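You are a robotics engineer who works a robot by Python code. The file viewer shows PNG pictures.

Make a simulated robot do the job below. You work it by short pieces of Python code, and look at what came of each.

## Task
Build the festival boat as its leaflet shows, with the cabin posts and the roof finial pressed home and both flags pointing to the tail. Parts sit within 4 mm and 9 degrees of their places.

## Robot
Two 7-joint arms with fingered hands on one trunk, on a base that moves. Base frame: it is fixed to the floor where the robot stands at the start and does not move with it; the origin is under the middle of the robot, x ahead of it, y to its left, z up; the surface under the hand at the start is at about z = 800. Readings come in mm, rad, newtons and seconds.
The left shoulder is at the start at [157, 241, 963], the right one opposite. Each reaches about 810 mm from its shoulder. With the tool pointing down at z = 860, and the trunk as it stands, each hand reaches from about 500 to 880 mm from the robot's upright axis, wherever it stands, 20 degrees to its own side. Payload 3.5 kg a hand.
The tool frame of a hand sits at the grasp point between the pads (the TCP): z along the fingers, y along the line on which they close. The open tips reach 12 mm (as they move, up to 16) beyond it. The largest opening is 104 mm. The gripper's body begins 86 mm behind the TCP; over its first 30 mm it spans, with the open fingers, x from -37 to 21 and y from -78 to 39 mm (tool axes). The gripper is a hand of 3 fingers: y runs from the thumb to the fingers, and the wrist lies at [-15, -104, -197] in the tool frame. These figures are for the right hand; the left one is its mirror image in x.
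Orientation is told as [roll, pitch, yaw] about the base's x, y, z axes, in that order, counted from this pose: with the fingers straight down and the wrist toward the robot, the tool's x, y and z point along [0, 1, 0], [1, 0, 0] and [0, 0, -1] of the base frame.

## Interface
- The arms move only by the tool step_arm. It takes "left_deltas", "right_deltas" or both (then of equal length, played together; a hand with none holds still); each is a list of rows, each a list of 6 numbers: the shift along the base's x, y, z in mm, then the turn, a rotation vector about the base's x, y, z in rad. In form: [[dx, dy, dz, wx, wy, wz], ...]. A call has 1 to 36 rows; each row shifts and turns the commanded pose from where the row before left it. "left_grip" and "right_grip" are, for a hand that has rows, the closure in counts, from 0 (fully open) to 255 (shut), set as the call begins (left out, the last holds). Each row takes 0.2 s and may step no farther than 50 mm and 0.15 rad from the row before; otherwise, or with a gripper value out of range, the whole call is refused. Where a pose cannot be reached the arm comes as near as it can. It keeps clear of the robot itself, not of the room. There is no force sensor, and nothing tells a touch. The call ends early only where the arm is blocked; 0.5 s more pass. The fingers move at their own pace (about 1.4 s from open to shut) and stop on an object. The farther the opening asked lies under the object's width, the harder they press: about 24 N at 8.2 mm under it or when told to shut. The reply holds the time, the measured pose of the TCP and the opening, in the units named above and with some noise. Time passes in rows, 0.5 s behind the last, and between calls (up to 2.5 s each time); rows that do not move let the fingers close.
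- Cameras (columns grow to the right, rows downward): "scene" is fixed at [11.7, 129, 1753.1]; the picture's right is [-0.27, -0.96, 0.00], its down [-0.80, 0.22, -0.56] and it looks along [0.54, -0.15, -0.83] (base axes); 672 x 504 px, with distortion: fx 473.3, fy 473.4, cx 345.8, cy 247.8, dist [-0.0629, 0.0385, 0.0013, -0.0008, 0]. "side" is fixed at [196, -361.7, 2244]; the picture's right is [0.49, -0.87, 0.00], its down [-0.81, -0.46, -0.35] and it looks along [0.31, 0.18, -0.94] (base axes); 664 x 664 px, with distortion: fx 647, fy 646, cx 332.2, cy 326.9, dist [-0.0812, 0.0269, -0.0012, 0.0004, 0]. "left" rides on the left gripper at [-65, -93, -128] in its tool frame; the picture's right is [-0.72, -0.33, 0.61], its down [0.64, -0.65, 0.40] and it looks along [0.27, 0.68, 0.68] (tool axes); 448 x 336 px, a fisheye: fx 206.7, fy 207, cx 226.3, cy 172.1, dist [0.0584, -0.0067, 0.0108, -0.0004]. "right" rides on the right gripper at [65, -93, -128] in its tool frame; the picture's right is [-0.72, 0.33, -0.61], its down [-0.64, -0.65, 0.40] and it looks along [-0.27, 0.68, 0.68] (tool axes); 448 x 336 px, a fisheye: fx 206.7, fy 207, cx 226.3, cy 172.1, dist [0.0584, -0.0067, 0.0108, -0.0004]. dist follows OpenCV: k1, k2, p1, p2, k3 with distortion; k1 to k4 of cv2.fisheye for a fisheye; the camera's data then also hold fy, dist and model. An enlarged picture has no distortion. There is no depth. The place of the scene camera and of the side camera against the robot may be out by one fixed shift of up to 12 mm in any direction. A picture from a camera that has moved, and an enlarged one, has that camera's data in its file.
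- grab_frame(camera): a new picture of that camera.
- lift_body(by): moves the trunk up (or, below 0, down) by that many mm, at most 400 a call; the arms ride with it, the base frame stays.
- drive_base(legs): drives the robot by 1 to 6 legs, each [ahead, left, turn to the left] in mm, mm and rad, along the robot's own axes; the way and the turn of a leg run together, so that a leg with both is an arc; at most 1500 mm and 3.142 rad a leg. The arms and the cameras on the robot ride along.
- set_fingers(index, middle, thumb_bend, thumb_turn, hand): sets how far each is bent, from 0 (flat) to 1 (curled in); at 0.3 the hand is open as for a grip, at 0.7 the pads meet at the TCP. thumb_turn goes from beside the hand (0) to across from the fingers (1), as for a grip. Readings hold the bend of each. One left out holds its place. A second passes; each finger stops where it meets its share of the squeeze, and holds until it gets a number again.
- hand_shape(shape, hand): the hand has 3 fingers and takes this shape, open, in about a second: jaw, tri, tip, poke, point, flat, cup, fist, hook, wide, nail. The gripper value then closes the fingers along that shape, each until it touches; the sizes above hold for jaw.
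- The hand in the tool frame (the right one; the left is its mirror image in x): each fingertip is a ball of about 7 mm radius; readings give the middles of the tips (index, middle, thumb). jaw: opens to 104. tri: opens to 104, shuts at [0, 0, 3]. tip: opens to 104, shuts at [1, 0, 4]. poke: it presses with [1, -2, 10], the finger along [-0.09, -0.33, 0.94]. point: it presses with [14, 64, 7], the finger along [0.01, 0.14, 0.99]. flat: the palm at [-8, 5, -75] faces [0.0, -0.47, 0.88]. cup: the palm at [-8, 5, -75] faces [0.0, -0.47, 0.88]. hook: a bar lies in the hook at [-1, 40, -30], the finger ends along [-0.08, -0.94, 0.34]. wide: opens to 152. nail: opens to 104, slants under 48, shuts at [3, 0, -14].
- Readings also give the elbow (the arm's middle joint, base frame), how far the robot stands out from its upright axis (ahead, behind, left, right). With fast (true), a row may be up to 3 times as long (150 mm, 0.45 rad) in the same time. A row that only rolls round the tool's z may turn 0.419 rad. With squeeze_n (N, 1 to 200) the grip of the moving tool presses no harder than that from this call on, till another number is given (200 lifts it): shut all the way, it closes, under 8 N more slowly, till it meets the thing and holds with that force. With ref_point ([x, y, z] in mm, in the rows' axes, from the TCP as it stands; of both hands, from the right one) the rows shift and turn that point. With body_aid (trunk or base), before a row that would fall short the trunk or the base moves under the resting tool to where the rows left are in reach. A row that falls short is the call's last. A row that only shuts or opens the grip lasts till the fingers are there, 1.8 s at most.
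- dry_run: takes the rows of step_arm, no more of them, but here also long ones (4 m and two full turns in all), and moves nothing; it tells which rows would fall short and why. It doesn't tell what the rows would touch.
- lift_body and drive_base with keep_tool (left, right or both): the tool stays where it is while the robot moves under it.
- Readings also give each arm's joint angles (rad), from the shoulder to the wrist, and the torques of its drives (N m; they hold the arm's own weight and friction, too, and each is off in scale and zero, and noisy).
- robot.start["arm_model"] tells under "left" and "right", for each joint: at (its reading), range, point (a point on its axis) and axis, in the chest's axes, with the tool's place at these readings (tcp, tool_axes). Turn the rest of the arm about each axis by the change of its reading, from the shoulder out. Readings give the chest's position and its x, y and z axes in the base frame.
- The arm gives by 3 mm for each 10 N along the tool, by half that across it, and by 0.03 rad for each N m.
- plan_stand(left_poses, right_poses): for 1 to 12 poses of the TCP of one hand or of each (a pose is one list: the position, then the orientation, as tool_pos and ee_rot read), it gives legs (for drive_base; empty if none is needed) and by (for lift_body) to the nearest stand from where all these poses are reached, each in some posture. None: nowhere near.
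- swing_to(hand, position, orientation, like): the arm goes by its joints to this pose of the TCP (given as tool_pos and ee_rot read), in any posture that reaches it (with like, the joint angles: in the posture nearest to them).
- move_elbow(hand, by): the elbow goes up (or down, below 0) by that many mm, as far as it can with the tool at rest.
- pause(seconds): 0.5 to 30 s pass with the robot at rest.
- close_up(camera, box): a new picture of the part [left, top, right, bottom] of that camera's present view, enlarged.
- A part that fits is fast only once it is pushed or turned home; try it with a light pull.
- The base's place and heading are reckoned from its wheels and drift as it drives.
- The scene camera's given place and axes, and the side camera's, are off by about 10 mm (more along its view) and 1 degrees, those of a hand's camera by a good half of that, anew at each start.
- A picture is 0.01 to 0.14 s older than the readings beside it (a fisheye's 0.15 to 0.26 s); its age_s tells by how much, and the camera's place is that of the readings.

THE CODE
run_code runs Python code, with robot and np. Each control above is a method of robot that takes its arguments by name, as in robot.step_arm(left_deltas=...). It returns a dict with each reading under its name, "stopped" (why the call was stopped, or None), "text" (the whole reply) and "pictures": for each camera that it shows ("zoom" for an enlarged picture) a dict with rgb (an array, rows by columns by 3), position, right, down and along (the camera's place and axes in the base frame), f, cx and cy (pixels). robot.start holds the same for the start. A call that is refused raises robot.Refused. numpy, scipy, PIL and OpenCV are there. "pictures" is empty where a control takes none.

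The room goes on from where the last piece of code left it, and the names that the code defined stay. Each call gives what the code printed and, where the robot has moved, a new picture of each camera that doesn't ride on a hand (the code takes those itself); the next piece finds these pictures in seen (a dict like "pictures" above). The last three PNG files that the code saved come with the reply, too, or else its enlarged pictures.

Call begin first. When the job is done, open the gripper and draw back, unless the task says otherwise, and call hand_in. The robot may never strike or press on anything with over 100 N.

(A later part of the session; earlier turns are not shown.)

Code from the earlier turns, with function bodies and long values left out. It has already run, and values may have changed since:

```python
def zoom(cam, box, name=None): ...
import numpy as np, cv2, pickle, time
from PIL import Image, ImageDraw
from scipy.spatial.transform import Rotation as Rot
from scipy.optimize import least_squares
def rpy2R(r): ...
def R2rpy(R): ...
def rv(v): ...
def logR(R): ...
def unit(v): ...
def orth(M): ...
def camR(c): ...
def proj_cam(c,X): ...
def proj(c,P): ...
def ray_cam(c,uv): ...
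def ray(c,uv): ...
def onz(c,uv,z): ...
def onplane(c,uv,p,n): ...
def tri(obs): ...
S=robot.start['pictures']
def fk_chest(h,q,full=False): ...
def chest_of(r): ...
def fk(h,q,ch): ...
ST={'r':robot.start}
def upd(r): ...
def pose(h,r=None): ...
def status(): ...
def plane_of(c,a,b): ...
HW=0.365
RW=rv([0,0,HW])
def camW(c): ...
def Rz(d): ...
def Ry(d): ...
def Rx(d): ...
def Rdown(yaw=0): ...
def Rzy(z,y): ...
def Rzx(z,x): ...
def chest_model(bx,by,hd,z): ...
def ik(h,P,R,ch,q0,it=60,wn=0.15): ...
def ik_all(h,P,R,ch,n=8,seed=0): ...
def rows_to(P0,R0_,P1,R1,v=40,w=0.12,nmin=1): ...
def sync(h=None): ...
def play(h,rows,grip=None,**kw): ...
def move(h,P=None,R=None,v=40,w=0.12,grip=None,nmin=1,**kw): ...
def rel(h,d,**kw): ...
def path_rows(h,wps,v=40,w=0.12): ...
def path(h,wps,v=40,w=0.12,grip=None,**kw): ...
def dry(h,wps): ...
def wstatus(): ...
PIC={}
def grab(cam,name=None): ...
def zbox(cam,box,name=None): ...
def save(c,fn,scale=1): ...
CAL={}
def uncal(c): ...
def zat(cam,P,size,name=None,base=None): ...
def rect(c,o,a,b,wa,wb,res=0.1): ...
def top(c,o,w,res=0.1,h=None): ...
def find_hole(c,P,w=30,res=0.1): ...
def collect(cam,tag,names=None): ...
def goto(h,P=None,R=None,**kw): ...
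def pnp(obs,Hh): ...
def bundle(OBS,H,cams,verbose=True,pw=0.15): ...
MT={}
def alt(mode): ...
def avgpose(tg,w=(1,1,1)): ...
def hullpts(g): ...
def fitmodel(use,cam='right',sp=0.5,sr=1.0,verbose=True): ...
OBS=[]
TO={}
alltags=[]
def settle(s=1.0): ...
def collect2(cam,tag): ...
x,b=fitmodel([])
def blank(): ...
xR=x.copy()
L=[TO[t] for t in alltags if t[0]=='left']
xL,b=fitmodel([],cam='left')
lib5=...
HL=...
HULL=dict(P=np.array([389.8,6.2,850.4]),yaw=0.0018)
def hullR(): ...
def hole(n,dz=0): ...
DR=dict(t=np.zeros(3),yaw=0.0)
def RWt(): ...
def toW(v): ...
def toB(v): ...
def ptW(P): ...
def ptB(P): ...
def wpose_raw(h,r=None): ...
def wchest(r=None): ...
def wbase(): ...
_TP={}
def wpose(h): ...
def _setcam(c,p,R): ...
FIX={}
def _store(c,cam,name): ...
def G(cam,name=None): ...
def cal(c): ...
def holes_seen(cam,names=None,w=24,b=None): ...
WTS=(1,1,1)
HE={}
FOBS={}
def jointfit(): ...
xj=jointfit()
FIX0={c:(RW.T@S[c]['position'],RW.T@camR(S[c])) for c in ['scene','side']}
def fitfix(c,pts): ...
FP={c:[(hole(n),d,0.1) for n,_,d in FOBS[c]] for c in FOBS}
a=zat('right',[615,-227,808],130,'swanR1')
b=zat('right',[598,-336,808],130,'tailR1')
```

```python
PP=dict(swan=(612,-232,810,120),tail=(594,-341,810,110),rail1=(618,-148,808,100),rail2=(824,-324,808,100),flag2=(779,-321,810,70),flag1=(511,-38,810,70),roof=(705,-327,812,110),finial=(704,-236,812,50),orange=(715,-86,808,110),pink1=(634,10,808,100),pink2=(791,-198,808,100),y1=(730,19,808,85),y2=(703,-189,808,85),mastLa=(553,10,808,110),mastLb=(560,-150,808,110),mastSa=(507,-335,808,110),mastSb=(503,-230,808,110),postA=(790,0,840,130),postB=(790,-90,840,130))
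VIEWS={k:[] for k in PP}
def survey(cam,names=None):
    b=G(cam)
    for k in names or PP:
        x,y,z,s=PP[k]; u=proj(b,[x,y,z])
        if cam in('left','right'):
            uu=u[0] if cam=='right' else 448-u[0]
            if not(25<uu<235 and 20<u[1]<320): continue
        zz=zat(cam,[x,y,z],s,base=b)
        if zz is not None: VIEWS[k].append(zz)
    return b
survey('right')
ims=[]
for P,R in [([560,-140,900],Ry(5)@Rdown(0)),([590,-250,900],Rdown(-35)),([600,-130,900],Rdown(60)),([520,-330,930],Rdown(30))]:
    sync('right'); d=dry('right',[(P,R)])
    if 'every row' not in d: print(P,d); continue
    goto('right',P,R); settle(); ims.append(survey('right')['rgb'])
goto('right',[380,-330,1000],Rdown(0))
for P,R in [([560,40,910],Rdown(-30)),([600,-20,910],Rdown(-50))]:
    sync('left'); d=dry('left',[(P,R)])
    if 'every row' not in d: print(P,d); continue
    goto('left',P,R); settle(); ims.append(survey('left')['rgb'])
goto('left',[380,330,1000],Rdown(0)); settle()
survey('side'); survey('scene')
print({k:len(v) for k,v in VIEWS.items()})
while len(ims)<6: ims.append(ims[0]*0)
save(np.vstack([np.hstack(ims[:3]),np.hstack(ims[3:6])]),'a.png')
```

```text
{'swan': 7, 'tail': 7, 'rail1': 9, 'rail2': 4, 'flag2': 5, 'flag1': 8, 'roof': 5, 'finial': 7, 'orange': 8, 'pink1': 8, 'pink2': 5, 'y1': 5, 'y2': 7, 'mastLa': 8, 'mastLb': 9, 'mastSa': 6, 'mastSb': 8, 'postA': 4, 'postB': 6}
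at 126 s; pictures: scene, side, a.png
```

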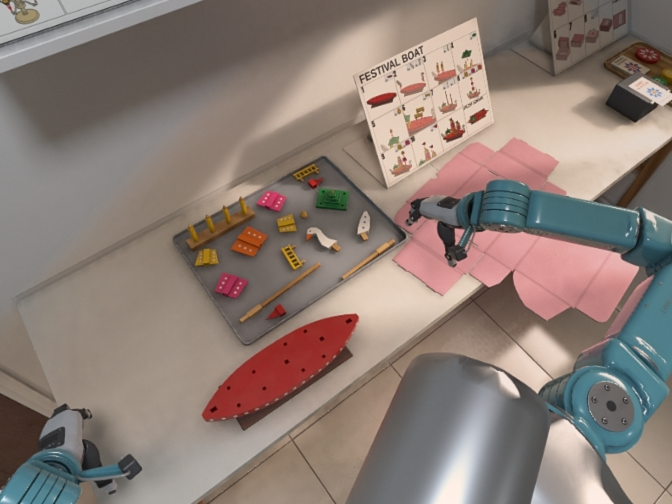

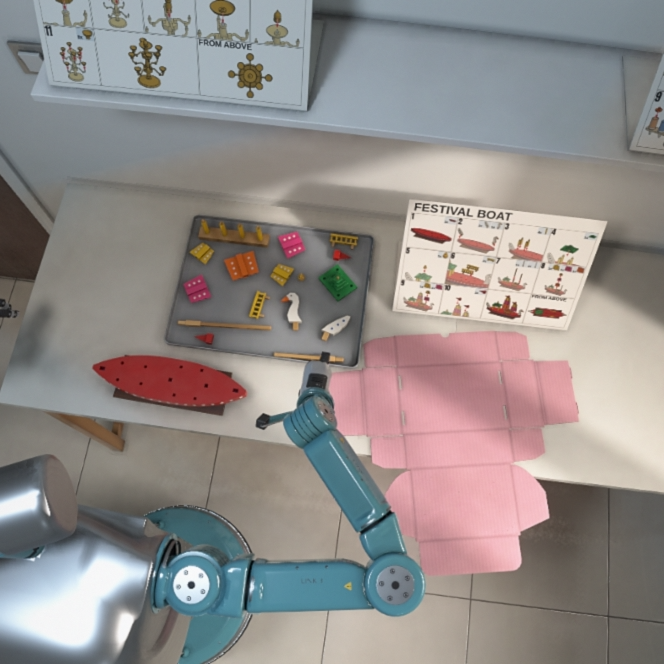

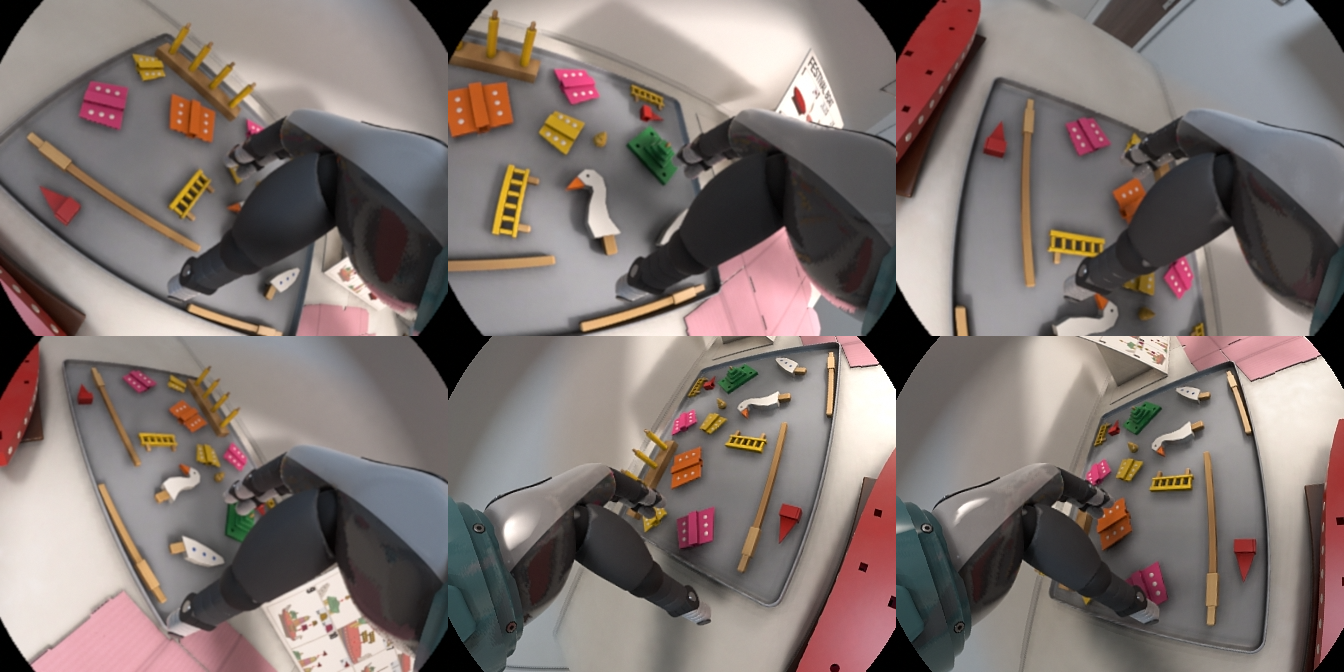

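```python
def dots(c,o,w,kind='white',res=0.15):
    im=top(c,o,w,res); hsv=cv2.cvtColor(im,cv2.COLOR_RGB2HSV).astype(int)
    if kind=='white': m=(hsv[...,1]<85)&(hsv[...,2]>90)
    else: m=(hsv[...,0]>98)&(hsv[...,0]<125)&(hsv[...,1]>110)
    n,lab,st,ce=cv2.connectedComponentsWithStats(m.astype(np.uint8)); out=[]
    for i in range(1,n):
        A=st[i,4]*res*res
        if 10<A<40 and 0.65<st[i,4]/(st[i,2]*st[i,3])<0.9 and 0.7<st[i,2]/st[i,3]<1.4:
            Q=np.asarray(o,float)+np.array([-(ce[i][1]*res-w/2),-(ce[i][0]*res-w/2),0]); out.append((Q,proj(c,Q)))
    return out
DOTS={}
def refix(c):
    if c['cam'] in FIX: _setcam(c,*FIX[c['cam']])
    return c
for it in range(2):
  FP2={c:list(FP[c]) for c in FP}
  for k in ['tail','orange','pink1','pink2','y1','y2']:
    x,y,z,s=PP[k]; z=813 if k=='tail' else 810
    D=[(c,dots(refix(c),[x,y,z],s,'blue' if k=='tail' else 'white')) for c in VIEWS[k]]
    ref=[d for c,d in D if c['cam']=='side'][0]; DOTS[k]=[]
    for Q,_ in ref:
        obs=[]
        for c,d in D:
            if not d: continue
            j=np.argmin([np.linalg.norm(q-Q) for q,_ in d])
            if np.linalg.norm(d[j][0]-Q)<5.5: obs.append((c,d[j][1]))
        ho=[o for o in obs if o[0]['cam'] in('left','right')]
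        if len(ho)>=3:
            P,e=tri(ho)
            if max(e)<1.2:
                for c,uv in obs:
                    if c['cam'] in FP2: FP2[c['cam']].append((P,ray_cam(c,uv),0.7))
        if len(obs)>=3:
            P,e=tri(obs); DOTS[k].append(P)
            if it: print(k,P,len(obs),np.round(e,1))
  for c in FP2: fitfix(c,FP2[c])
for k in VIEWS:
    for c in VIEWS[k]: refix(c)
blank()
```

```text
scene [  8.65   0.75 -12.13  -2.73  -2.69 -13.06] 13.674997595433364 42
side [ -1.41  -0.97 -12.36   2.93  -3.81  -4.52] 8.100788580542522 42
tail [ 606.46 -352.72  816.56] 4 [0.3 0.3 0.1 0.1]
tail [ 594.51 -341.13  816.6 ] 4 [0.3 0.2 0.1 0.1]
tail [ 583.04 -328.61  816.29] 5 [0.4 0.2 0.4 0.1 0.1]
orange [733.44 -95.53 813.13] 7 [0.2 0.7 0.7 0.1 0.3 0.1 0.1]
orange [ 720.47 -102.76  813.04] 8 [0.2 0.7 0.6 0.1 0.4 0.3 0.1 0. ]
orange [712.86 -58.38 813.07] 8 [0.2 0.8 0.6 0.2 0.3 0.4 0.1 0. ]
orange [ 707.37 -110.06  813.05] 8 [0.2 0.7 0.6 0.2 0.4 0.4 0.1 0.1]
orange [699.78 -65.66 813.07] 8 [0.1 0.7 0.6 0.2 0.3 0.4 0.1 0. ]
orange [686.7  -72.96 813.05] 8 [0.1 0.7 0.6 0.2 0.3 0.4 0.1 0. ]
pink1 [651.95  10.41 813.1 ] 7 [0.1 0.6 0.4 0.2 0.2 0.  0.2]
pink1 [644.95  20.76 813.07] 7 [0.2 0.6 0.4 0.2 0.2 0.  0.2]
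pink1 [637.95  31.1  813.07] 7 [0.2 0.6 0.4 0.2 0.2 0.  0.2]
pink1 [621.41 -10.26 812.99] 8 [0.1 0.5 0.3 0.2 0.2 0.4 0.  0.1]
pink1 [614.41   0.09 812.97] 8 [0.1 0.6 0.4 0.2 0.2 0.4 0.  0.1]
pink1 [607.41  10.44 812.95] 8 [0.1 0.6 0.4 0.2 0.2 0.4 0.1 0.1]
pink2 [ 811.38 -194.44  813.07] 5 [0.3 0.7 0.3 0.2 0.1]
pink2 [ 804.73 -183.85  813.09] 5 [0.3 0.7 0.3 0.2 0.1]
pink2 [ 798.09 -173.25  813.09] 5 [0.3 0.7 0.3 0.2 0.1]
pink2 [ 780.06 -214.1   813.01] 5 [0.2 0.7 0.3 0.1 0.2]
pink2 [ 773.4  -203.5   813.05] 5 [0.3 0.7 0.3 0.1 0.1]
pink2 [ 766.76 -192.91  813.05] 5 [0.3 0.7 0.3 0.1 0.1]
y1 [746.4   27.61 811.91] 3 [0.3 0.3 0.1]
y1 [737.67  32.49 811.89] 3 [0.3 0.3 0.1]
y1 [731.15   1.27 812.84] 5 [0.3 0.7 0.2 0.1 0.2]
y1 [728.95  37.37 811.88] 3 [0.3 0.3 0.1]
y1 [722.42   6.13 812.84] 5 [0.3 0.7 0.2 0.1 0.2]
y1 [713.7   11.02 812.82] 5 [0.3 0.7 0.2 0.1 0.2]
y2 [ 722.69 -179.39  812.78] 6 [0.3 0.6 0.1 0.5 0.2 0.3]
y2 [ 719.19 -188.75  812.76] 6 [0.3 0.6 0.1 0.5 0.2 0.3]
y2 [ 715.69 -198.13  812.76] 6 [0.3 0.6 0.1 0.5 0.2 0.3]
y2 [ 694.37 -168.91  812.92] 7 [0.2 0.6 0.1 0.4 0.2 0.1 0.1]
y2 [ 690.87 -178.28  812.92] 7 [0.3 0.6 0.1 0.4 0.2 0.1 0.1]
y2 [ 687.39 -187.66  812.88] 7 [0.3 0.6 0.1 0.4 0.2 0.1 0.1]
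scene [  8.67   0.8  -12.13  -2.72  -2.64 -13.06] 13.638072360668659 40
side [ -1.42  -1.   -12.34   2.96  -3.85  -4.53] 8.033574801247708 40
at 126 s; pictures: z.png
```

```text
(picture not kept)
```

```python
def gridded(c,o,a,b,wa,wb,ppm=7,step=10):
    "a: to the right, b: up"
    im=rect(c,o,a,-np.asarray(b,float),wa,wb,1/ppm); I=Image.fromarray(im); d=ImageDraw.Draw(I,'RGBA')
    for s in np.arange(-step*int(wa/2/step),wa/2+.01,step):
        x=(s+wa/2)*ppm; d.line([(x,0),(x,I.height)],fill=(0,255,255,70 if s else 160)); d.text((x+2,2),'%d'%s,fill=(0,255,255))
    for s in np.arange(-step*int(wb/2/step),wb/2+.01,step):
        y=(wb/2-s)*ppm; d.line([(0,y),(I.width,y)],fill=(0,255,255,70 if s else 160)); d.text((2,y+2),'%d'%s,fill=(0,255,255))
    return np.array(I)
def ax(deg): 
    t=np.radians(deg); return np.array([np.sin(t),-np.cos(t),0]),np.array([np.cos(t),np.sin(t),0])
print([c['cam'] for c in VIEWS['swan']],[c['cam'] for c in VIEWS['tail']])
A=gridded(VIEWS['swan'][1],[612,-232,816.4],*ax(0),80,110,8); B=gridded(VIEWS['tail'][0],[594,-341,816.4],*ax(-20),80,110,8)
save(np.hstack([A,B]),'a.png')
```

```text
['right', 'right', 'right', 'left', 'left', 'side', 'scene'] ['right', 'right', 'right', 'left', 'left', 'side', 'scene']
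at 126 s; pictures: a.png
```

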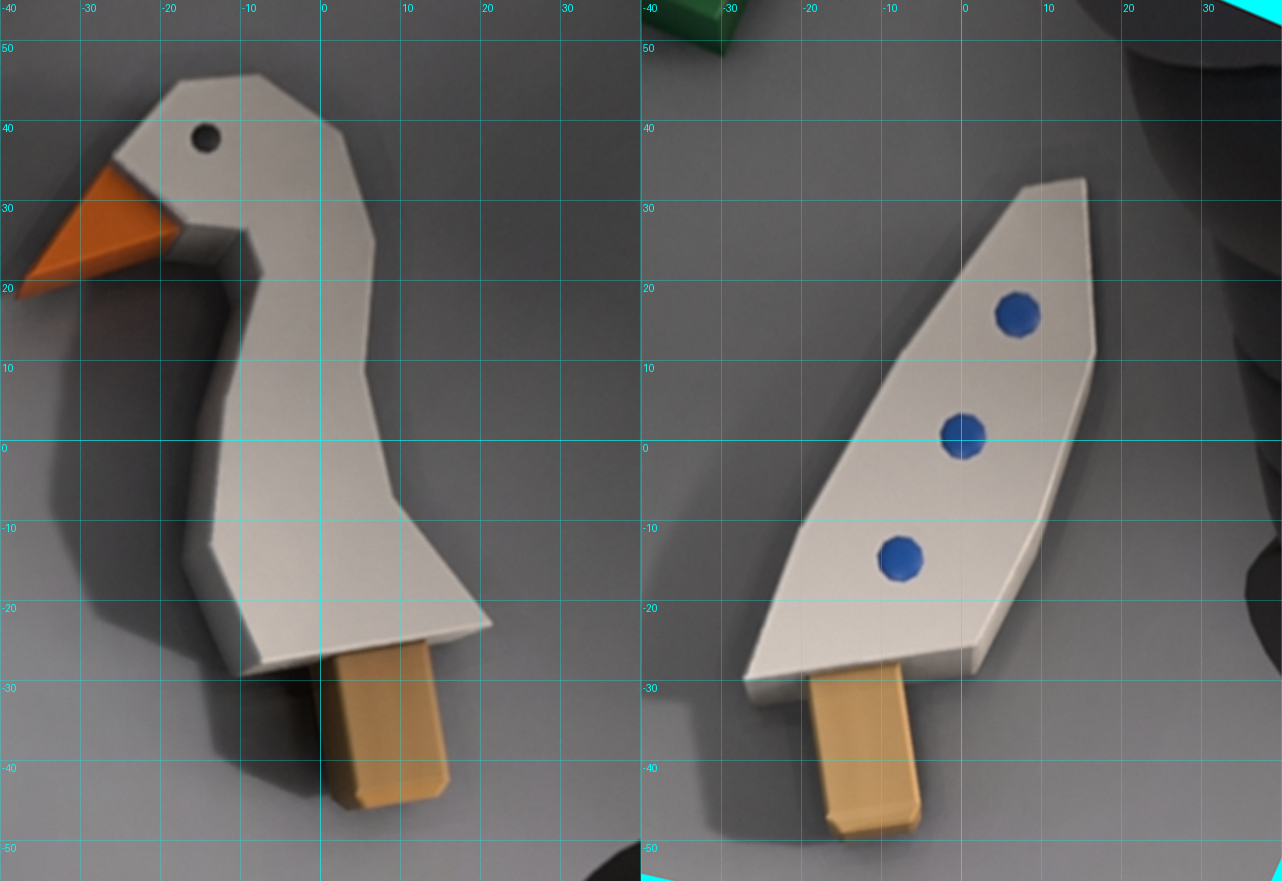

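```python
lib6 = r'''
from scipy.ndimage import gaussian_filter1d
# a solid is dict(V, F (polygons, outward ccw), mat, smooth)
def loft(rings,mat,smooth=False):
    n=len(rings[0]); V=np.vstack(rings).astype(float); F=[list(range(n))[::-1]]
    for k in range(len(rings)-1):
        for i in range(n): j=(i+1)%n; F.append([k*n+i,k*n+j,(k+1)*n+j,(k+1)*n+i])
    F.append([(len(rings)-1)*n+i for i in range(n)])
    vol=sum(np.dot(V[f[0]],np.cross(V[f[i]],V[f[i+1]])) for f in F for i in range(1,len(f)-1))
    if vol<0: F=[f[::-1] for f in F]
    return dict(V=V,F=F,mat=mat,smooth=smooth)
def rr(cx,cy,wx,wy,z): return np.array([[cx-wx/2,cy-wy/2,z],[cx+wx/2,cy-wy/2,z],[cx+wx/2,cy+wy/2,z],[cx-wx/2,cy+wy/2,z]])
def ring(cx,cy,r,z,n=24): t=np.arange(n)*2*np.pi/n; return np.c_[cx+r*np.cos(t),cy+r*np.sin(t),np.full(n,z)]
def box(cx,cy,wx,wy,z0,z1,mat): return loft([rr(cx,cy,wx,wy,z0),rr(cx,cy,wx,wy,z1)],mat)
def slab(pts,t,mat,x0=0):
    pts=np.asarray(pts,float); return loft([np.c_[np.full(len(pts),x0+s*t/2),pts] for s in(-1,1)],mat)
def peg(cx,cy,wx,wy,z0,z1,ch,mat='wood',cl=None):
    s=np.sign(z1-z0); cl=ch if cl is None else cl
    return loft([rr(cx,cy,wx,wy,z0),rr(cx,cy,wx,wy,z1-s*cl),rr(cx,cy,wx-2*ch,wy-2*ch,z1)],mat)
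def lathe(prof,mat,cx=0,cy=0,n=24): return loft([ring(cx,cy,r,z,n) for r,z in prof],mat,True)
def _earclip(V,f,nrm):
    idx=list(f); out=[]
    while len(idx)>3:
        for i in range(len(idx)):
            a,b,c=idx[i-1],idx[i],idx[(i+1)%len(idx)]
            if np.dot(np.cross(V[b]-V[a],V[c]-V[b]),nrm)<=1e-9: continue
            if any(all(np.dot(np.cross(V[q]-V[p],V[k]-V[p]),nrm)>1e-9 for p,q in((a,b),(b,c),(c,a))) for k in idx if k not in(a,b,c)): continue
            out.append([a,b,c]); idx.pop(i); break
        else: break
    return out+[idx[:3]]
def compile_(solids):
    V=[];E=[];T=[];N=[];off=0
    for s in solids:
        ed={}
        for f in s['F']:
            P=s['V'][f]; n=np.cross(P-P.mean(0),np.roll(P,-1,0)-P.mean(0)).sum(0); n=n/(np.linalg.norm(n)+1e-12); N.append(n)
            T+=[[off+i for i in t] for t in _earclip(s['V'],f,n)]
            for a,b in zip(f,f[1:]+f[:1]): ed.setdefault((min(a,b),max(a,b)),[]).append((len(N)-1,a,b))
        for k,l in ed.items(): E.append((off+l[0][1],off+l[0][2],l[0][0],l[1][0],s['mat']))
        V.append(s['V']); off+=len(s['V'])
    return dict(V=np.vstack(V),E=np.array([e[:4] for e in E]),M=np.array([e[4] for e in E]),T=np.array(T),N=np.array(N))
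def occluded(o,X,V,T,eps=0.25):
    D=X-o; L=np.linalg.norm(D,axis=1); D=D/L[:,None]; a=V[T[:,0]]; e1=V[T[:,1]]-a; e2=V[T[:,2]]-a; s=o-a
    n=np.cross(e1,e2); det=-D@n.T; det=np.where(np.abs(det)<1e-9,1e-9,det)
    u=D@np.cross(e2,s).T/det; v=D@np.cross(s,e1).T/det; t=(s*n).sum(1)/det
    return ((u>1e-4)&(v>1e-4)&(u+v<1-1e-4)&(t<L[:,None]-eps)&(t>0)).any(1)
def samples(m,T,c,step=1.5,crease=True):
    P,R=T; o=R.T@(c['position']-P); V=m['V']; E=m['E']; A=V[E[:,0]]; B=V[E[:,1]]
    vd=o-(A+B)/2; vd/=np.linalg.norm(vd,axis=1)[:,None]
    f1=(m['N'][E[:,2]]*vd).sum(1); f2=(m['N'][E[:,3]]*vd).sum(1); dih=(m['N'][E[:,2]]*m['N'][E[:,3]]).sum(1)
    sil=(f1>0)!=(f2>0); cr=(f1>0)&(f2>0)&(dih<0.6)&crease
    ei=[];tt=[]
    for i in np.nonzero(sil|cr)[0]:
        L=np.linalg.norm(B[i]-A[i]); n=int(L/step)
        if n<1:
            if L<0.5: continue
            n=1
        ei+=[i]*n; tt+=list((np.arange(n)+.5)/n)
    ei=np.array(ei); tt=np.array(tt); X=A[ei]+(B[ei]-A[ei])*tt[:,None]
    ok=~occluded(o,X,V,m['T']); ei,tt=ei[ok],tt[ok]
    return ei,tt,sil[ei],np.where(f1[ei]>0,1,-1)
def matp(rgb,mat):
    hsv=cv2.cvtColor(np.clip(rgb,0,255).astype(np.float32)/255,cv2.COLOR_RGB2HSV); h,s,v=hsv[...,0],hsv[...,1],hsv[...,2]
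    sg=lambda x: 1/(1+np.exp(-np.clip(x,-30,30)))
    def hue(h0,w): return sg((w-np.abs((h-h0+180)%360-180))/1.5)
    if mat=='white': return sg((0.3-s)/0.03)*sg((v-0.22)/0.03)
    h0,w,s0=dict(wood=(31,11,.3),yellow=(46,10,.55),orange=(20,11,.6),pink=(335,16,.45),red=(0,12,.5),green=(130,35,.35),gold=(41,11,.5))[mat]
    return hue(h0,w)*sg((s-s0)/0.03)*sg((v-0.1)/0.02)
def measure(m,T,c,rng,step=1.5,crease=True,mask=None,others=()):
    ei,tt,sil,sg=samples(m,T,c,step,crease); P,R=T; V=m['V']@R.T+P; A=V[m['E'][ei,0]]; B=V[m['E'][ei,1]]; X=A+(B-A)*tt[:,None]
    tn=(B-A)/np.linalg.norm(B-A,axis=1)[:,None]; d=X-c['position']; d/=np.linalg.norm(d,axis=1)[:,None]
    n=np.cross(tn,-d)*sg[:,None]; ln=np.linalg.norm(n,axis=1); n/=ln[:,None]+1e-9     # outward, across the view
    s=np.arange(-rng-0.8,rng+0.801,0.08)
    prof=0
    for k in(-0.4,0,0.4):
        uv=proj(c,(X[:,None]+n[:,None]*s[None,:,None]+tn[:,None]*k).reshape(-1,3)).reshape(len(X),len(s),2).astype(np.float32)
        prof=prof+cv2.remap(c['rgb'].astype(np.float32),uv[...,0],uv[...,1],cv2.INTER_LINEAR,borderMode=cv2.BORDER_REPLICATE)/3
    H_,W_=c['rgb'].shape[:2]; u0=proj(c,X); ok=(u0[:,0]>4)&(u0[:,0]<W_-4)&(u0[:,1]>4)&(u0[:,1]<H_-4)&(ln>0.25)
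    if mask is not None: ok&=mask(X,c)
    for mo,To in others: ok&=~occluded(To[1].T@(c['position']-To[0]),(X-To[0])@To[1],mo['V'],mo['T'])
    g=np.linalg.norm(gaussian_filter1d(prof,1.5,axis=1,order=1),axis=2)/0.08
    pin=np.zeros(g.shape); pout=np.zeros(g.shape)
    for mt in set(m['M'][ei]):
        k=m['M'][ei]==mt; p=matp(prof[k],mt); pin[k]=np.roll(p,6,1); pout[k]=np.roll(p,-6,1) if mt!='white' else np.where(sil[k][:,None],0,1)
    sc=np.sqrt(g)*pin*np.where(sil[:,None],1-0.6*pout,0.6*pout)
    pk=np.zeros(g.shape,bool); pk[:,1:-1]=(g[:,1:-1]>=g[:,:-2])&(g[:,1:-1]>g[:,2:])&(g[:,1:-1]>14); pk&=(np.abs(s)<=rng)[None]
    sc=sc*pk*np.exp(-0.5*(s/rng)**2)[None]; j=np.clip(sc.argmax(1),1,len(s)-2); i=np.arange(len(j))
    den=g[i,j-1]-2*g[i,j]+g[i,j+1]; off=s[j]+0.08*np.clip(0.5*(g[i,j-1]-g[i,j+1])/np.where(np.abs(den)<1e-9,-1e-9,den),-1,1)
    w=np.clip(sc[i,j]/8,0,1); nvis=ok.sum(); ok&=sc[i,j]>1.5
    return dict(ei=ei[ok],tt=tt[ok],n=n[ok],Y=(X+n*off[:,None])[ok],w=w[ok],nvis=nvis)
def fitpart(model,T,views,rngs=(3,2,1.2,0.7,0.5),par=None,psig=None,sp=(3,3,3),sr=(.1,.1,.1),vs=0.3,step=1.5,piv=None,crease=True,verbose=True,mask=None,others=(),T0=None):
    """model: compiled, or function of par. sp,sr: prior sd along/about the axes of W. vs: sd of each view's own shift"""
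    P,R=np.array(T[0],float),T[1].copy(); par=None if par is None else np.array(par,float); par0=None if par is None else par.copy(); npar=0 if par is None else len(par)
    T0=T0 or (P.copy(),R.copy()); nv=len(views); sh=np.zeros((nv,3)); vs=np.broadcast_to(np.asarray(vs,float),(nv,))
    for rng in rngs:
        m=model if par is None else compile_(model(par))
        pv=m['V'].mean(0) if piv is None else np.asarray(piv,float)
        dV=[(np.vstack([s['V'] for s in model(par+np.eye(npar)[k]*0.01)])-m['V'])/0.01 for k in range(npar)]
        ms=[measure(m,(P+sh[i],R),c,rng,step,crease,mask,others) for i,c in enumerate(views)]
        rows=[];rs=[];ws=[];vi=[]; C=P+R@pv
        for i,q in enumerate(ms):
            a,b=m['E'][q['ei'],0],m['E'][q['ei'],1]; t=q['tt'][:,None]; X=(m['V'][a]*(1-t)+m['V'][b]*t)@R.T+P; n=q['n']
            J=np.zeros((len(X),6+npar+3*nv)); J[:,:3]=n; J[:,3:6]=np.cross(X-C,n)
            for k in range(npar): J[:,6+k]=(((dV[k][a]*(1-t)+dV[k][b]*t)@R.T)*n).sum(1)
            J[:,6+npar+3*i:9+npar+3*i]=n
            rows.append(J); rs.append(((q['Y']-X-sh[i])*n).sum(1)); ws.append(q['w']); vi.append(np.full(len(X),i))
        J=np.vstack(rows); r=np.concatenate(rs); w0=np.concatenate(ws); vi=np.concatenate(vi)
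        ps=np.r_[sp,sr,[] if par is None else np.broadcast_to(psig,(npar,)),np.repeat(vs,3)]+1e-9
        cur=np.r_[C-(T0[0]+T0[1]@pv),logR(R@T0[1].T),[] if par is None else par-par0,sh.ravel()]
        x=np.zeros(J.shape[1])
        for sc_ in np.linspace(rng*0.6,max(0.15,rng*0.2),6):
            e=r-J@x; w=w0/(1+(e/sc_)**2)**2/0.3**2
            Hs=J.T@(J*w[:,None])+np.diag(1/ps**2); x=np.linalg.solve(Hs,J.T@(w*r)-cur/ps**2)
        R=rv(x[3:6])@R; P=C+x[:3]-R@pv; sh+=x[6+npar:].reshape(-1,3)
        if npar: par=par+x[6:6+npar]
    e=r-J@x; sd=np.sqrt(np.diag(np.linalg.inv(Hs)))
    info=dict(inl=[int((np.abs(e[vi==i])<0.25).sum()) for i in range(nv)],nvis=[int(q['nvis']) for q in ms],sd=sd[:6],sh=sh,par=par,psd=sd[6:6+npar],score=float((w0*(np.abs(e)<0.25)).sum()))
    if verbose: print(' fit inl',['%s %d/%d'%(c['cam'][:2],a,b) for c,a,b in zip(views,info['inl'],info['nvis'])],'sd',sd[:3],np.degrees(sd[3:6]),'shift',np.linalg.norm(sh,axis=1))
    return (P,R),info
def overlay(c,items,size=448,crop=True,pts=(),margin=0.15):
    H_,W_=c['rgb'].shape[:2]; U=[]
    for m,T in items:
        ei,tt,sil,_=samples(m,T,c,1.0); V=m['V']@T[1].T+T[0]; A=V[m['E'][ei,0]]; B=V[m['E'][ei,1]]; U.append(proj(c,A+(B-A)*tt[:,None]))
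    U=np.vstack(U) if U else np.zeros((0,2)); Q=proj(c,np.array(pts)) if len(pts) else np.zeros((0,2)); al=np.vstack([U,Q])
    if crop and len(al):
        lo=np.maximum(al.min(0),0); hi=np.minimum(al.max(0),[W_,H_]); s=max((hi-lo).max()*(1+2*margin),40); o=(lo+hi)/2-s/2
    else: s=max(H_,W_); o=np.zeros(2)
    k=size/s; im=cv2.warpAffine(c['rgb'],np.array([[k,0,-k*o[0]],[0,k,-k*o[1]]]),(size,size),flags=cv2.INTER_CUBIC)
    for u in (U-o)*k: cv2.circle(im,(int(u[0]*16),int(u[1]*16)),12,(0,255,255),-1,cv2.LINE_AA,4)
    for u in (Q-o)*k: cv2.circle(im,(int(u[0]*16),int(u[1]*16)),26,(0,255,0),-1,cv2.LINE_AA,4)
    return im
def sheet(ims,fn='a.png',cols=3):
    ims=list(ims); cols=min(cols,len(ims))
    while len(ims)%cols: ims.append(ims[0]*0)
    save(np.vstack([np.hstack(ims[i:i+cols]) for i in range(0,len(ims),cols)]),fn)
def flatT(P,deg,up=1):
    "part lying flat: its z along heading deg, its x up (up=1) or down"
    z=np.array([np.cos(np.radians(deg)),np.sin(np.radians(deg)),0]); return np.asarray(P,float),Rzx(z,[0,0,up])
def showT(T): print('  P',T[0],'x',T[1][:,0].round(3).tolist(),'y',T[1][:,1].round(3).tolist(),'z',T[1][:,2].round(3).tolist())
'''
open('lib6.py','w').write(lib6); exec(lib6)
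# part frames = hull frame when placed: z up, y toward the tail, x away from the robot; origin at the top of the peg
def outline(px,x0,o,deg,org,degp):
    a,b=ax(deg); W=np.array([np.array(o)+a*(u-x0)/8+b*(440.5-v)/8 for u,v in px]); O=np.array(o)+a*org[0]+b*org[1]
    T=flatT(O-[0,0,6],deg+degp); return ((W-T[0])@T[1])[:,1:],T
sw,Tsw=outline([(262,662),(492,623),(393,497),(364,371),(375,240),(342,132),(260,73),(180,81),(112,155),(184,222),(247,229),(262,271),(225,402),(211,545)],320.5,[612,-232,816.4],0,(8.2,-25.05),9.7)
tl,Ttl=outline([(744,678),(976,645),(1038,527),(1096,352),(1085,178),(1022,187),(899,357),(798,530)],961.5,[594,-341,816.4],-20,(-13.2,-27.7),8.1)
print(sw.round(1).tolist(),tl.round(1).tolist())
def slabmodel(p):
    pts=p[4:].reshape(-1,2).copy(); pts[:2,1]=0
    return [slab(pts,p[0],'white'),peg(0,0,8,12,0,-p[1],p[2],cl=p[3])]
FIT={}; MOD={}; PAR={}
for k,o,T in [('swan',sw,Tsw),('tail',tl,Ttl)]:
    T,info=fitpart(slabmodel,T,VIEWS[k],rngs=(1.5,1,0.7,0.5,0.5),par=np.r_[12,19,1,1.5,o.ravel()],psig=np.r_[2,2,.5,.7,np.full(o.size,1.)]); showT(T); print(info['par'])
    FIT[k]=T; PAR[k]=info['par']; MOD[k]=compile_(slabmodel(info['par']))
sheet([overlay(VIEWS[k][i],[(MOD[k],FIT[k])],400) for k in ['swan','tail'] for i in (0,4,5)])
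```

```text
[[-15.7, 0.0], [13.4, -0.0], [3.9, 17.6], [3.0, 33.7], [7.1, 49.6], [5.3, 63.6], [-3.6, 72.6], [-13.6, 73.3], [-23.5, 65.6], [-16.1, 55.9], [-8.5, 53.7], [-7.5, 48.2], [-14.8, 32.8], [-19.6, 15.5]] [[-14.1, 0.0], [15.2, 0.0], [24.9, 13.5], [35.2, 34.1], [36.9, 55.9], [28.9, 55.9], [10.7, 37.0], [-4.8, 17.4]]
 fit inl ['ri 233/272', 'ri 224/276', 'ri 229/268', 'le 226/288', 'le 227/287', 'si 231/289', 'sc 218/276'] sd [0.14 0.15 0.21] [0.13 0.06 0.12] shift [0.22 0.67 0.13 0.33 0.15 0.18 0.15]
  P [ 586.69 -240.87  810.42] x [0.001, -0.012, 1.0] y [0.166, -0.986, -0.012] z [0.986, 0.166, 0.001]
[ 11.45  19.99   1.23   1.72 -15.65   0.01  13.91  -0.02   4.01  17.96   3.1   33.9    7.21  50.06   5.29  63.86  -3.74  72.86 -13.7   73.67 -23.64  65.64
 -16.57  56.12  -8.46  53.86  -7.53  48.34 -14.96  32.9  -19.69  15.58]
 fit inl ['ri 183/215', 'ri 108/252', 'ri 217/256', 'le 222/249', 'le 221/249', 'si 222/256', 'sc 192/226'] sd [0.15 0.16 0.23] [0.11 0.11 0.16] shift [0.43 0.67 0.25 0.26 0.16 0.11 0.11]
  P [ 572.77 -318.34  810.42] x [-0.01, -0.01, 1.0] y [-0.2, -0.98, -0.011] z [0.98, -0.2, 0.008]
[ 11.57  19.92   1.29   1.71 -13.69   0.    15.72   0.    25.71  13.84  35.87  34.19  37.75  55.93  29.83  55.81  10.94  36.63  -4.48  16.93]
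at 126 s; pictures: a.png
```

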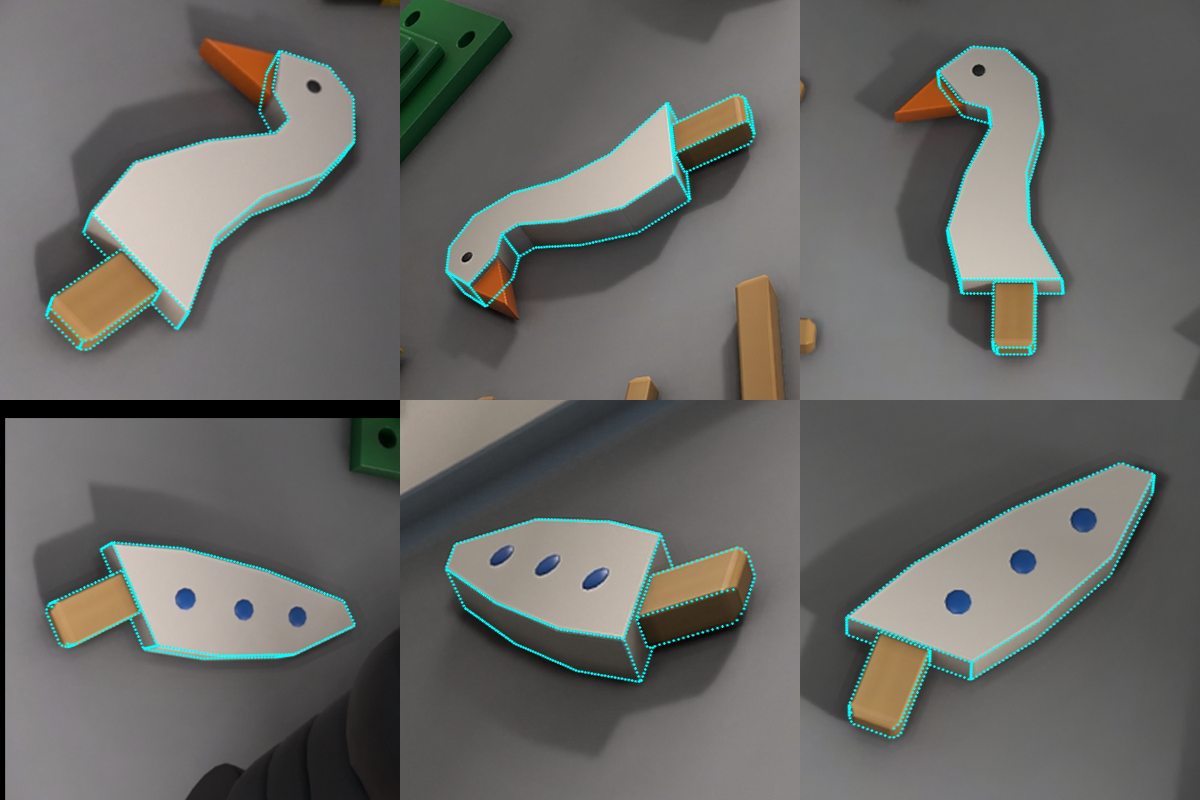

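```python
def V_(k,cam,i=0): return [c for c in VIEWS[k] if c['cam']==cam][i]
A=gridded(V_('rail1','side'),[618,-148,812],*ax(80),80,56,8); B=gridded(V_('flag1','side'),[511,-38,812],*ax(180),64,56,8)
save(np.hstack([A,B]),'a.png')
def crop(c,P,size,px=400):
    u=proj(c,P); s=size*c['f']/np.dot(np.asarray(P)-c['position'],c['along'])*1.0; k=px/s
    return cv2.warpAffine(c['rgb'],np.array([[k,0,px/2-k*u[0]],[0,k,px/2-k*u[1]]]),(px,px),flags=cv2.INTER_CUBIC)
sheet([crop(VIEWS['rail1'][i],[618,-148,808],100) for i in (0,2,6)]+[crop(VIEWS['flag1'][i],[511,-38,810],70) for i in (1,2,5)],'b.png')
```

```text
at 126 s; pictures: a.png, b.png
```

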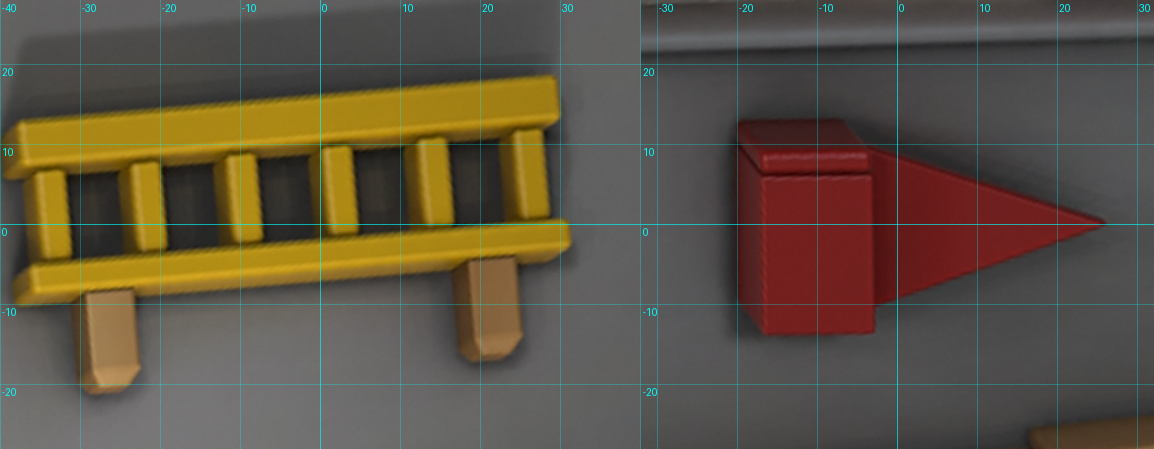

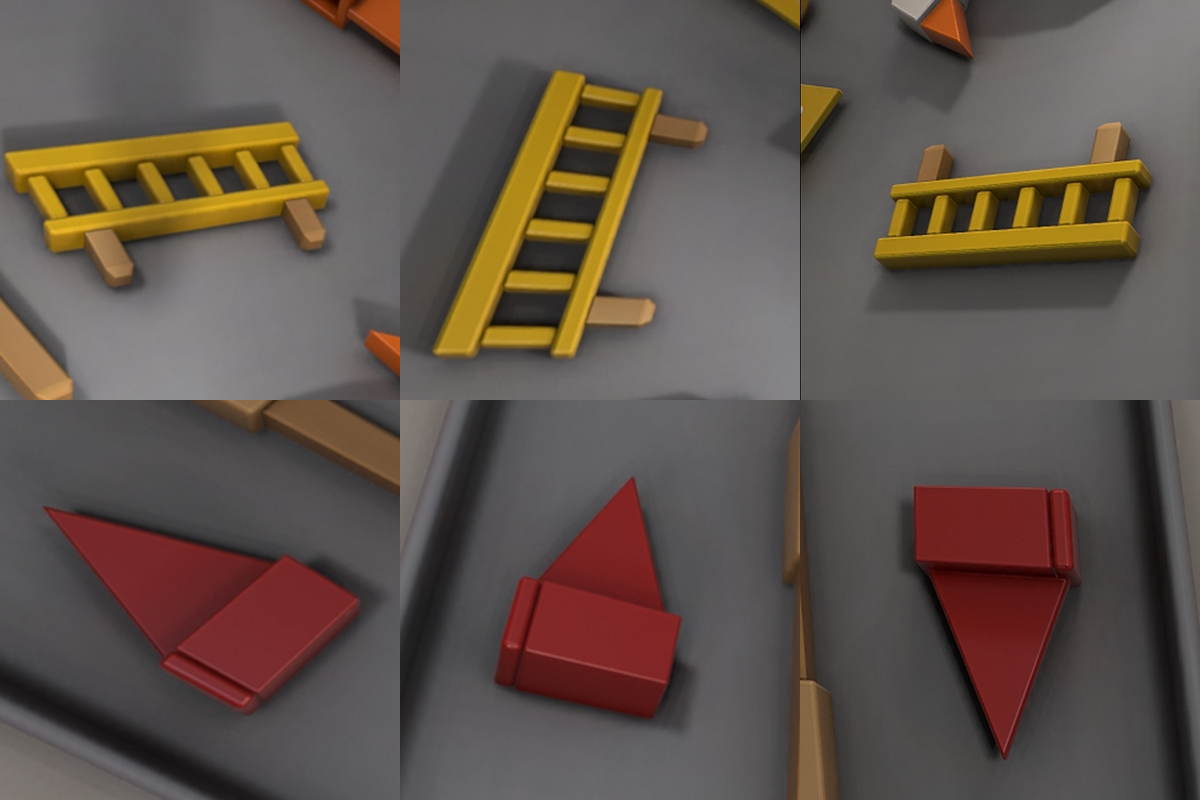

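```python
ims=[gridded(V_('orange','side'),[712,-84,812.5],*ax(-151),90,80,5),gridded(V_('pink1','side'),[629.7,10.4,812.5],*ax(-56),80,80,5),gridded(V_('y2','side'),[705,-183.5,812.5],*ax(69.6),70,80,5)]
save(np.hstack(ims),'a.png')
ims=[gridded(V_('mastLa','right',1),[553,10,814],*ax(0),30,110,6),gridded(V_('mastLb','right',1),[560,-150,812],*ax(0),30,110,6),gridded(V_('mastSa','right',0),[507,-335,814],*ax(0),50,110,6),gridded(V_('mastSb','right',0),[503,-230,812],*ax(0),50,110,6)]
save(np.hstack(ims),'b.png')
sheet([crop(V_('finial','right',2),[704,-236,812],45),crop(V_('finial','left',1),[704,-236,812],45),crop(V_('roof','right',1),[705,-327,812],110),crop(V_('postB','right',0),[790,-90,840],130),crop(V_('postA','right',0),[790,0,840],130),crop(V_('orange','right',2),[715,-86,808],100)],'c.png')
```

```text
Traceback (most recent call last):
  File "code29", line 6, in <module>
    sheet([crop(V_('finial','right',2),[704,-236,812],45),crop(V_('finial','left',1),[704,-236,812],45),crop(V_('roof','right',1),[705,-327,812],110),crop(V_('postB','right',0),[790,-90,840],130),crop(V_('postA','right',0),[790,0,840],130),crop(V_('orange','right',2),[715,-86,808],100)],'c.png')
                                                                                                             ~~^^^^^^^^^^^^^^^^^^
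  File "code28", line 2, in V_
    def V_(k,cam,i=0): return [c for c in VIEWS[k] if c['cam']==cam][i]
                              ~~~~~~~~~~~~~~~~~~~~~~~~~~~~~~~~~~~~~~^^^
IndexError: list index out of range
at 126 s; pictures: a.png, b.png
```

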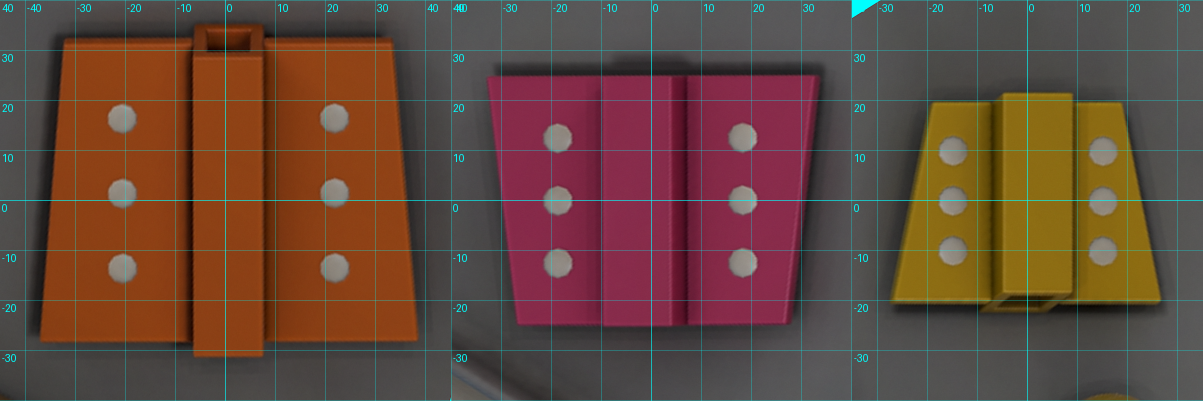

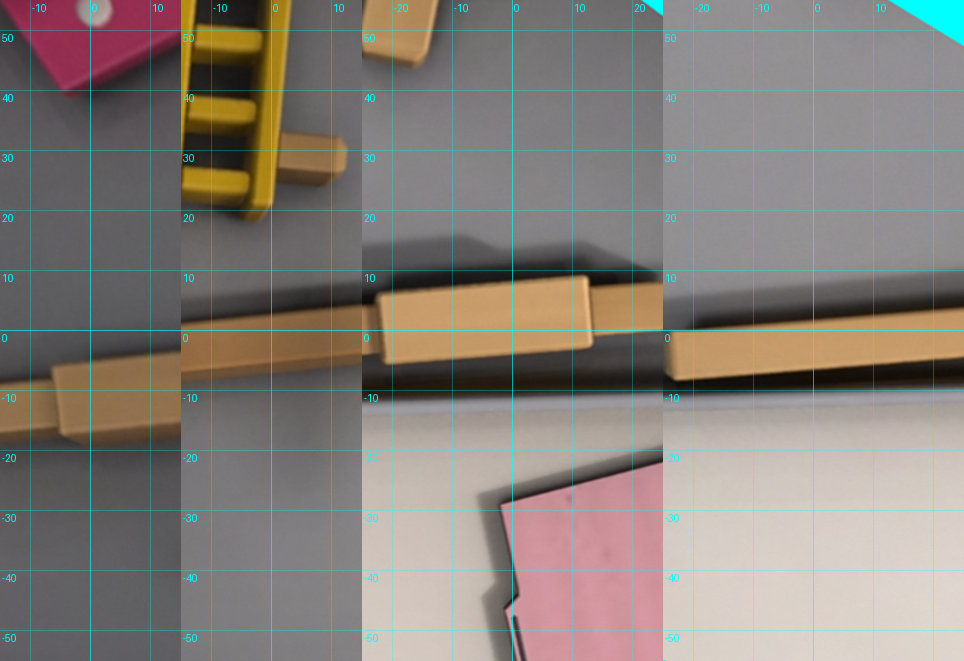

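```python
zL=zat('side',[555,-75,810],260); zS=zat('side',[505,-290,810],200); VIEWS['mastL']=VIEWS['mastLa']+VIEWS['mastLb']+[zL]; VIEWS['mastS']=VIEWS['mastSa']+VIEWS['mastSb']+[zS]
save(np.vstack([gridded(zL,[555,-75,812],*ax(0),240,36,5),gridded(zS,[505,-290,812],*ax(0),240,36,5)]),'a.png')
sheet([crop(V_('finial','right',2),[704,-236,812],45),crop(V_('finial','left',1),[704,-236,812],45),crop(VIEWS['roof'][2],[705,-327,812],110),crop(VIEWS['postB'][1],[790,-90,840],130),crop(VIEWS['postA'][0],[790,0,840],130),crop(V_('orange','right',2),[715,-86,808],100)],'c.png')
```

```text
at 126 s; pictures: a.png, c.png
```

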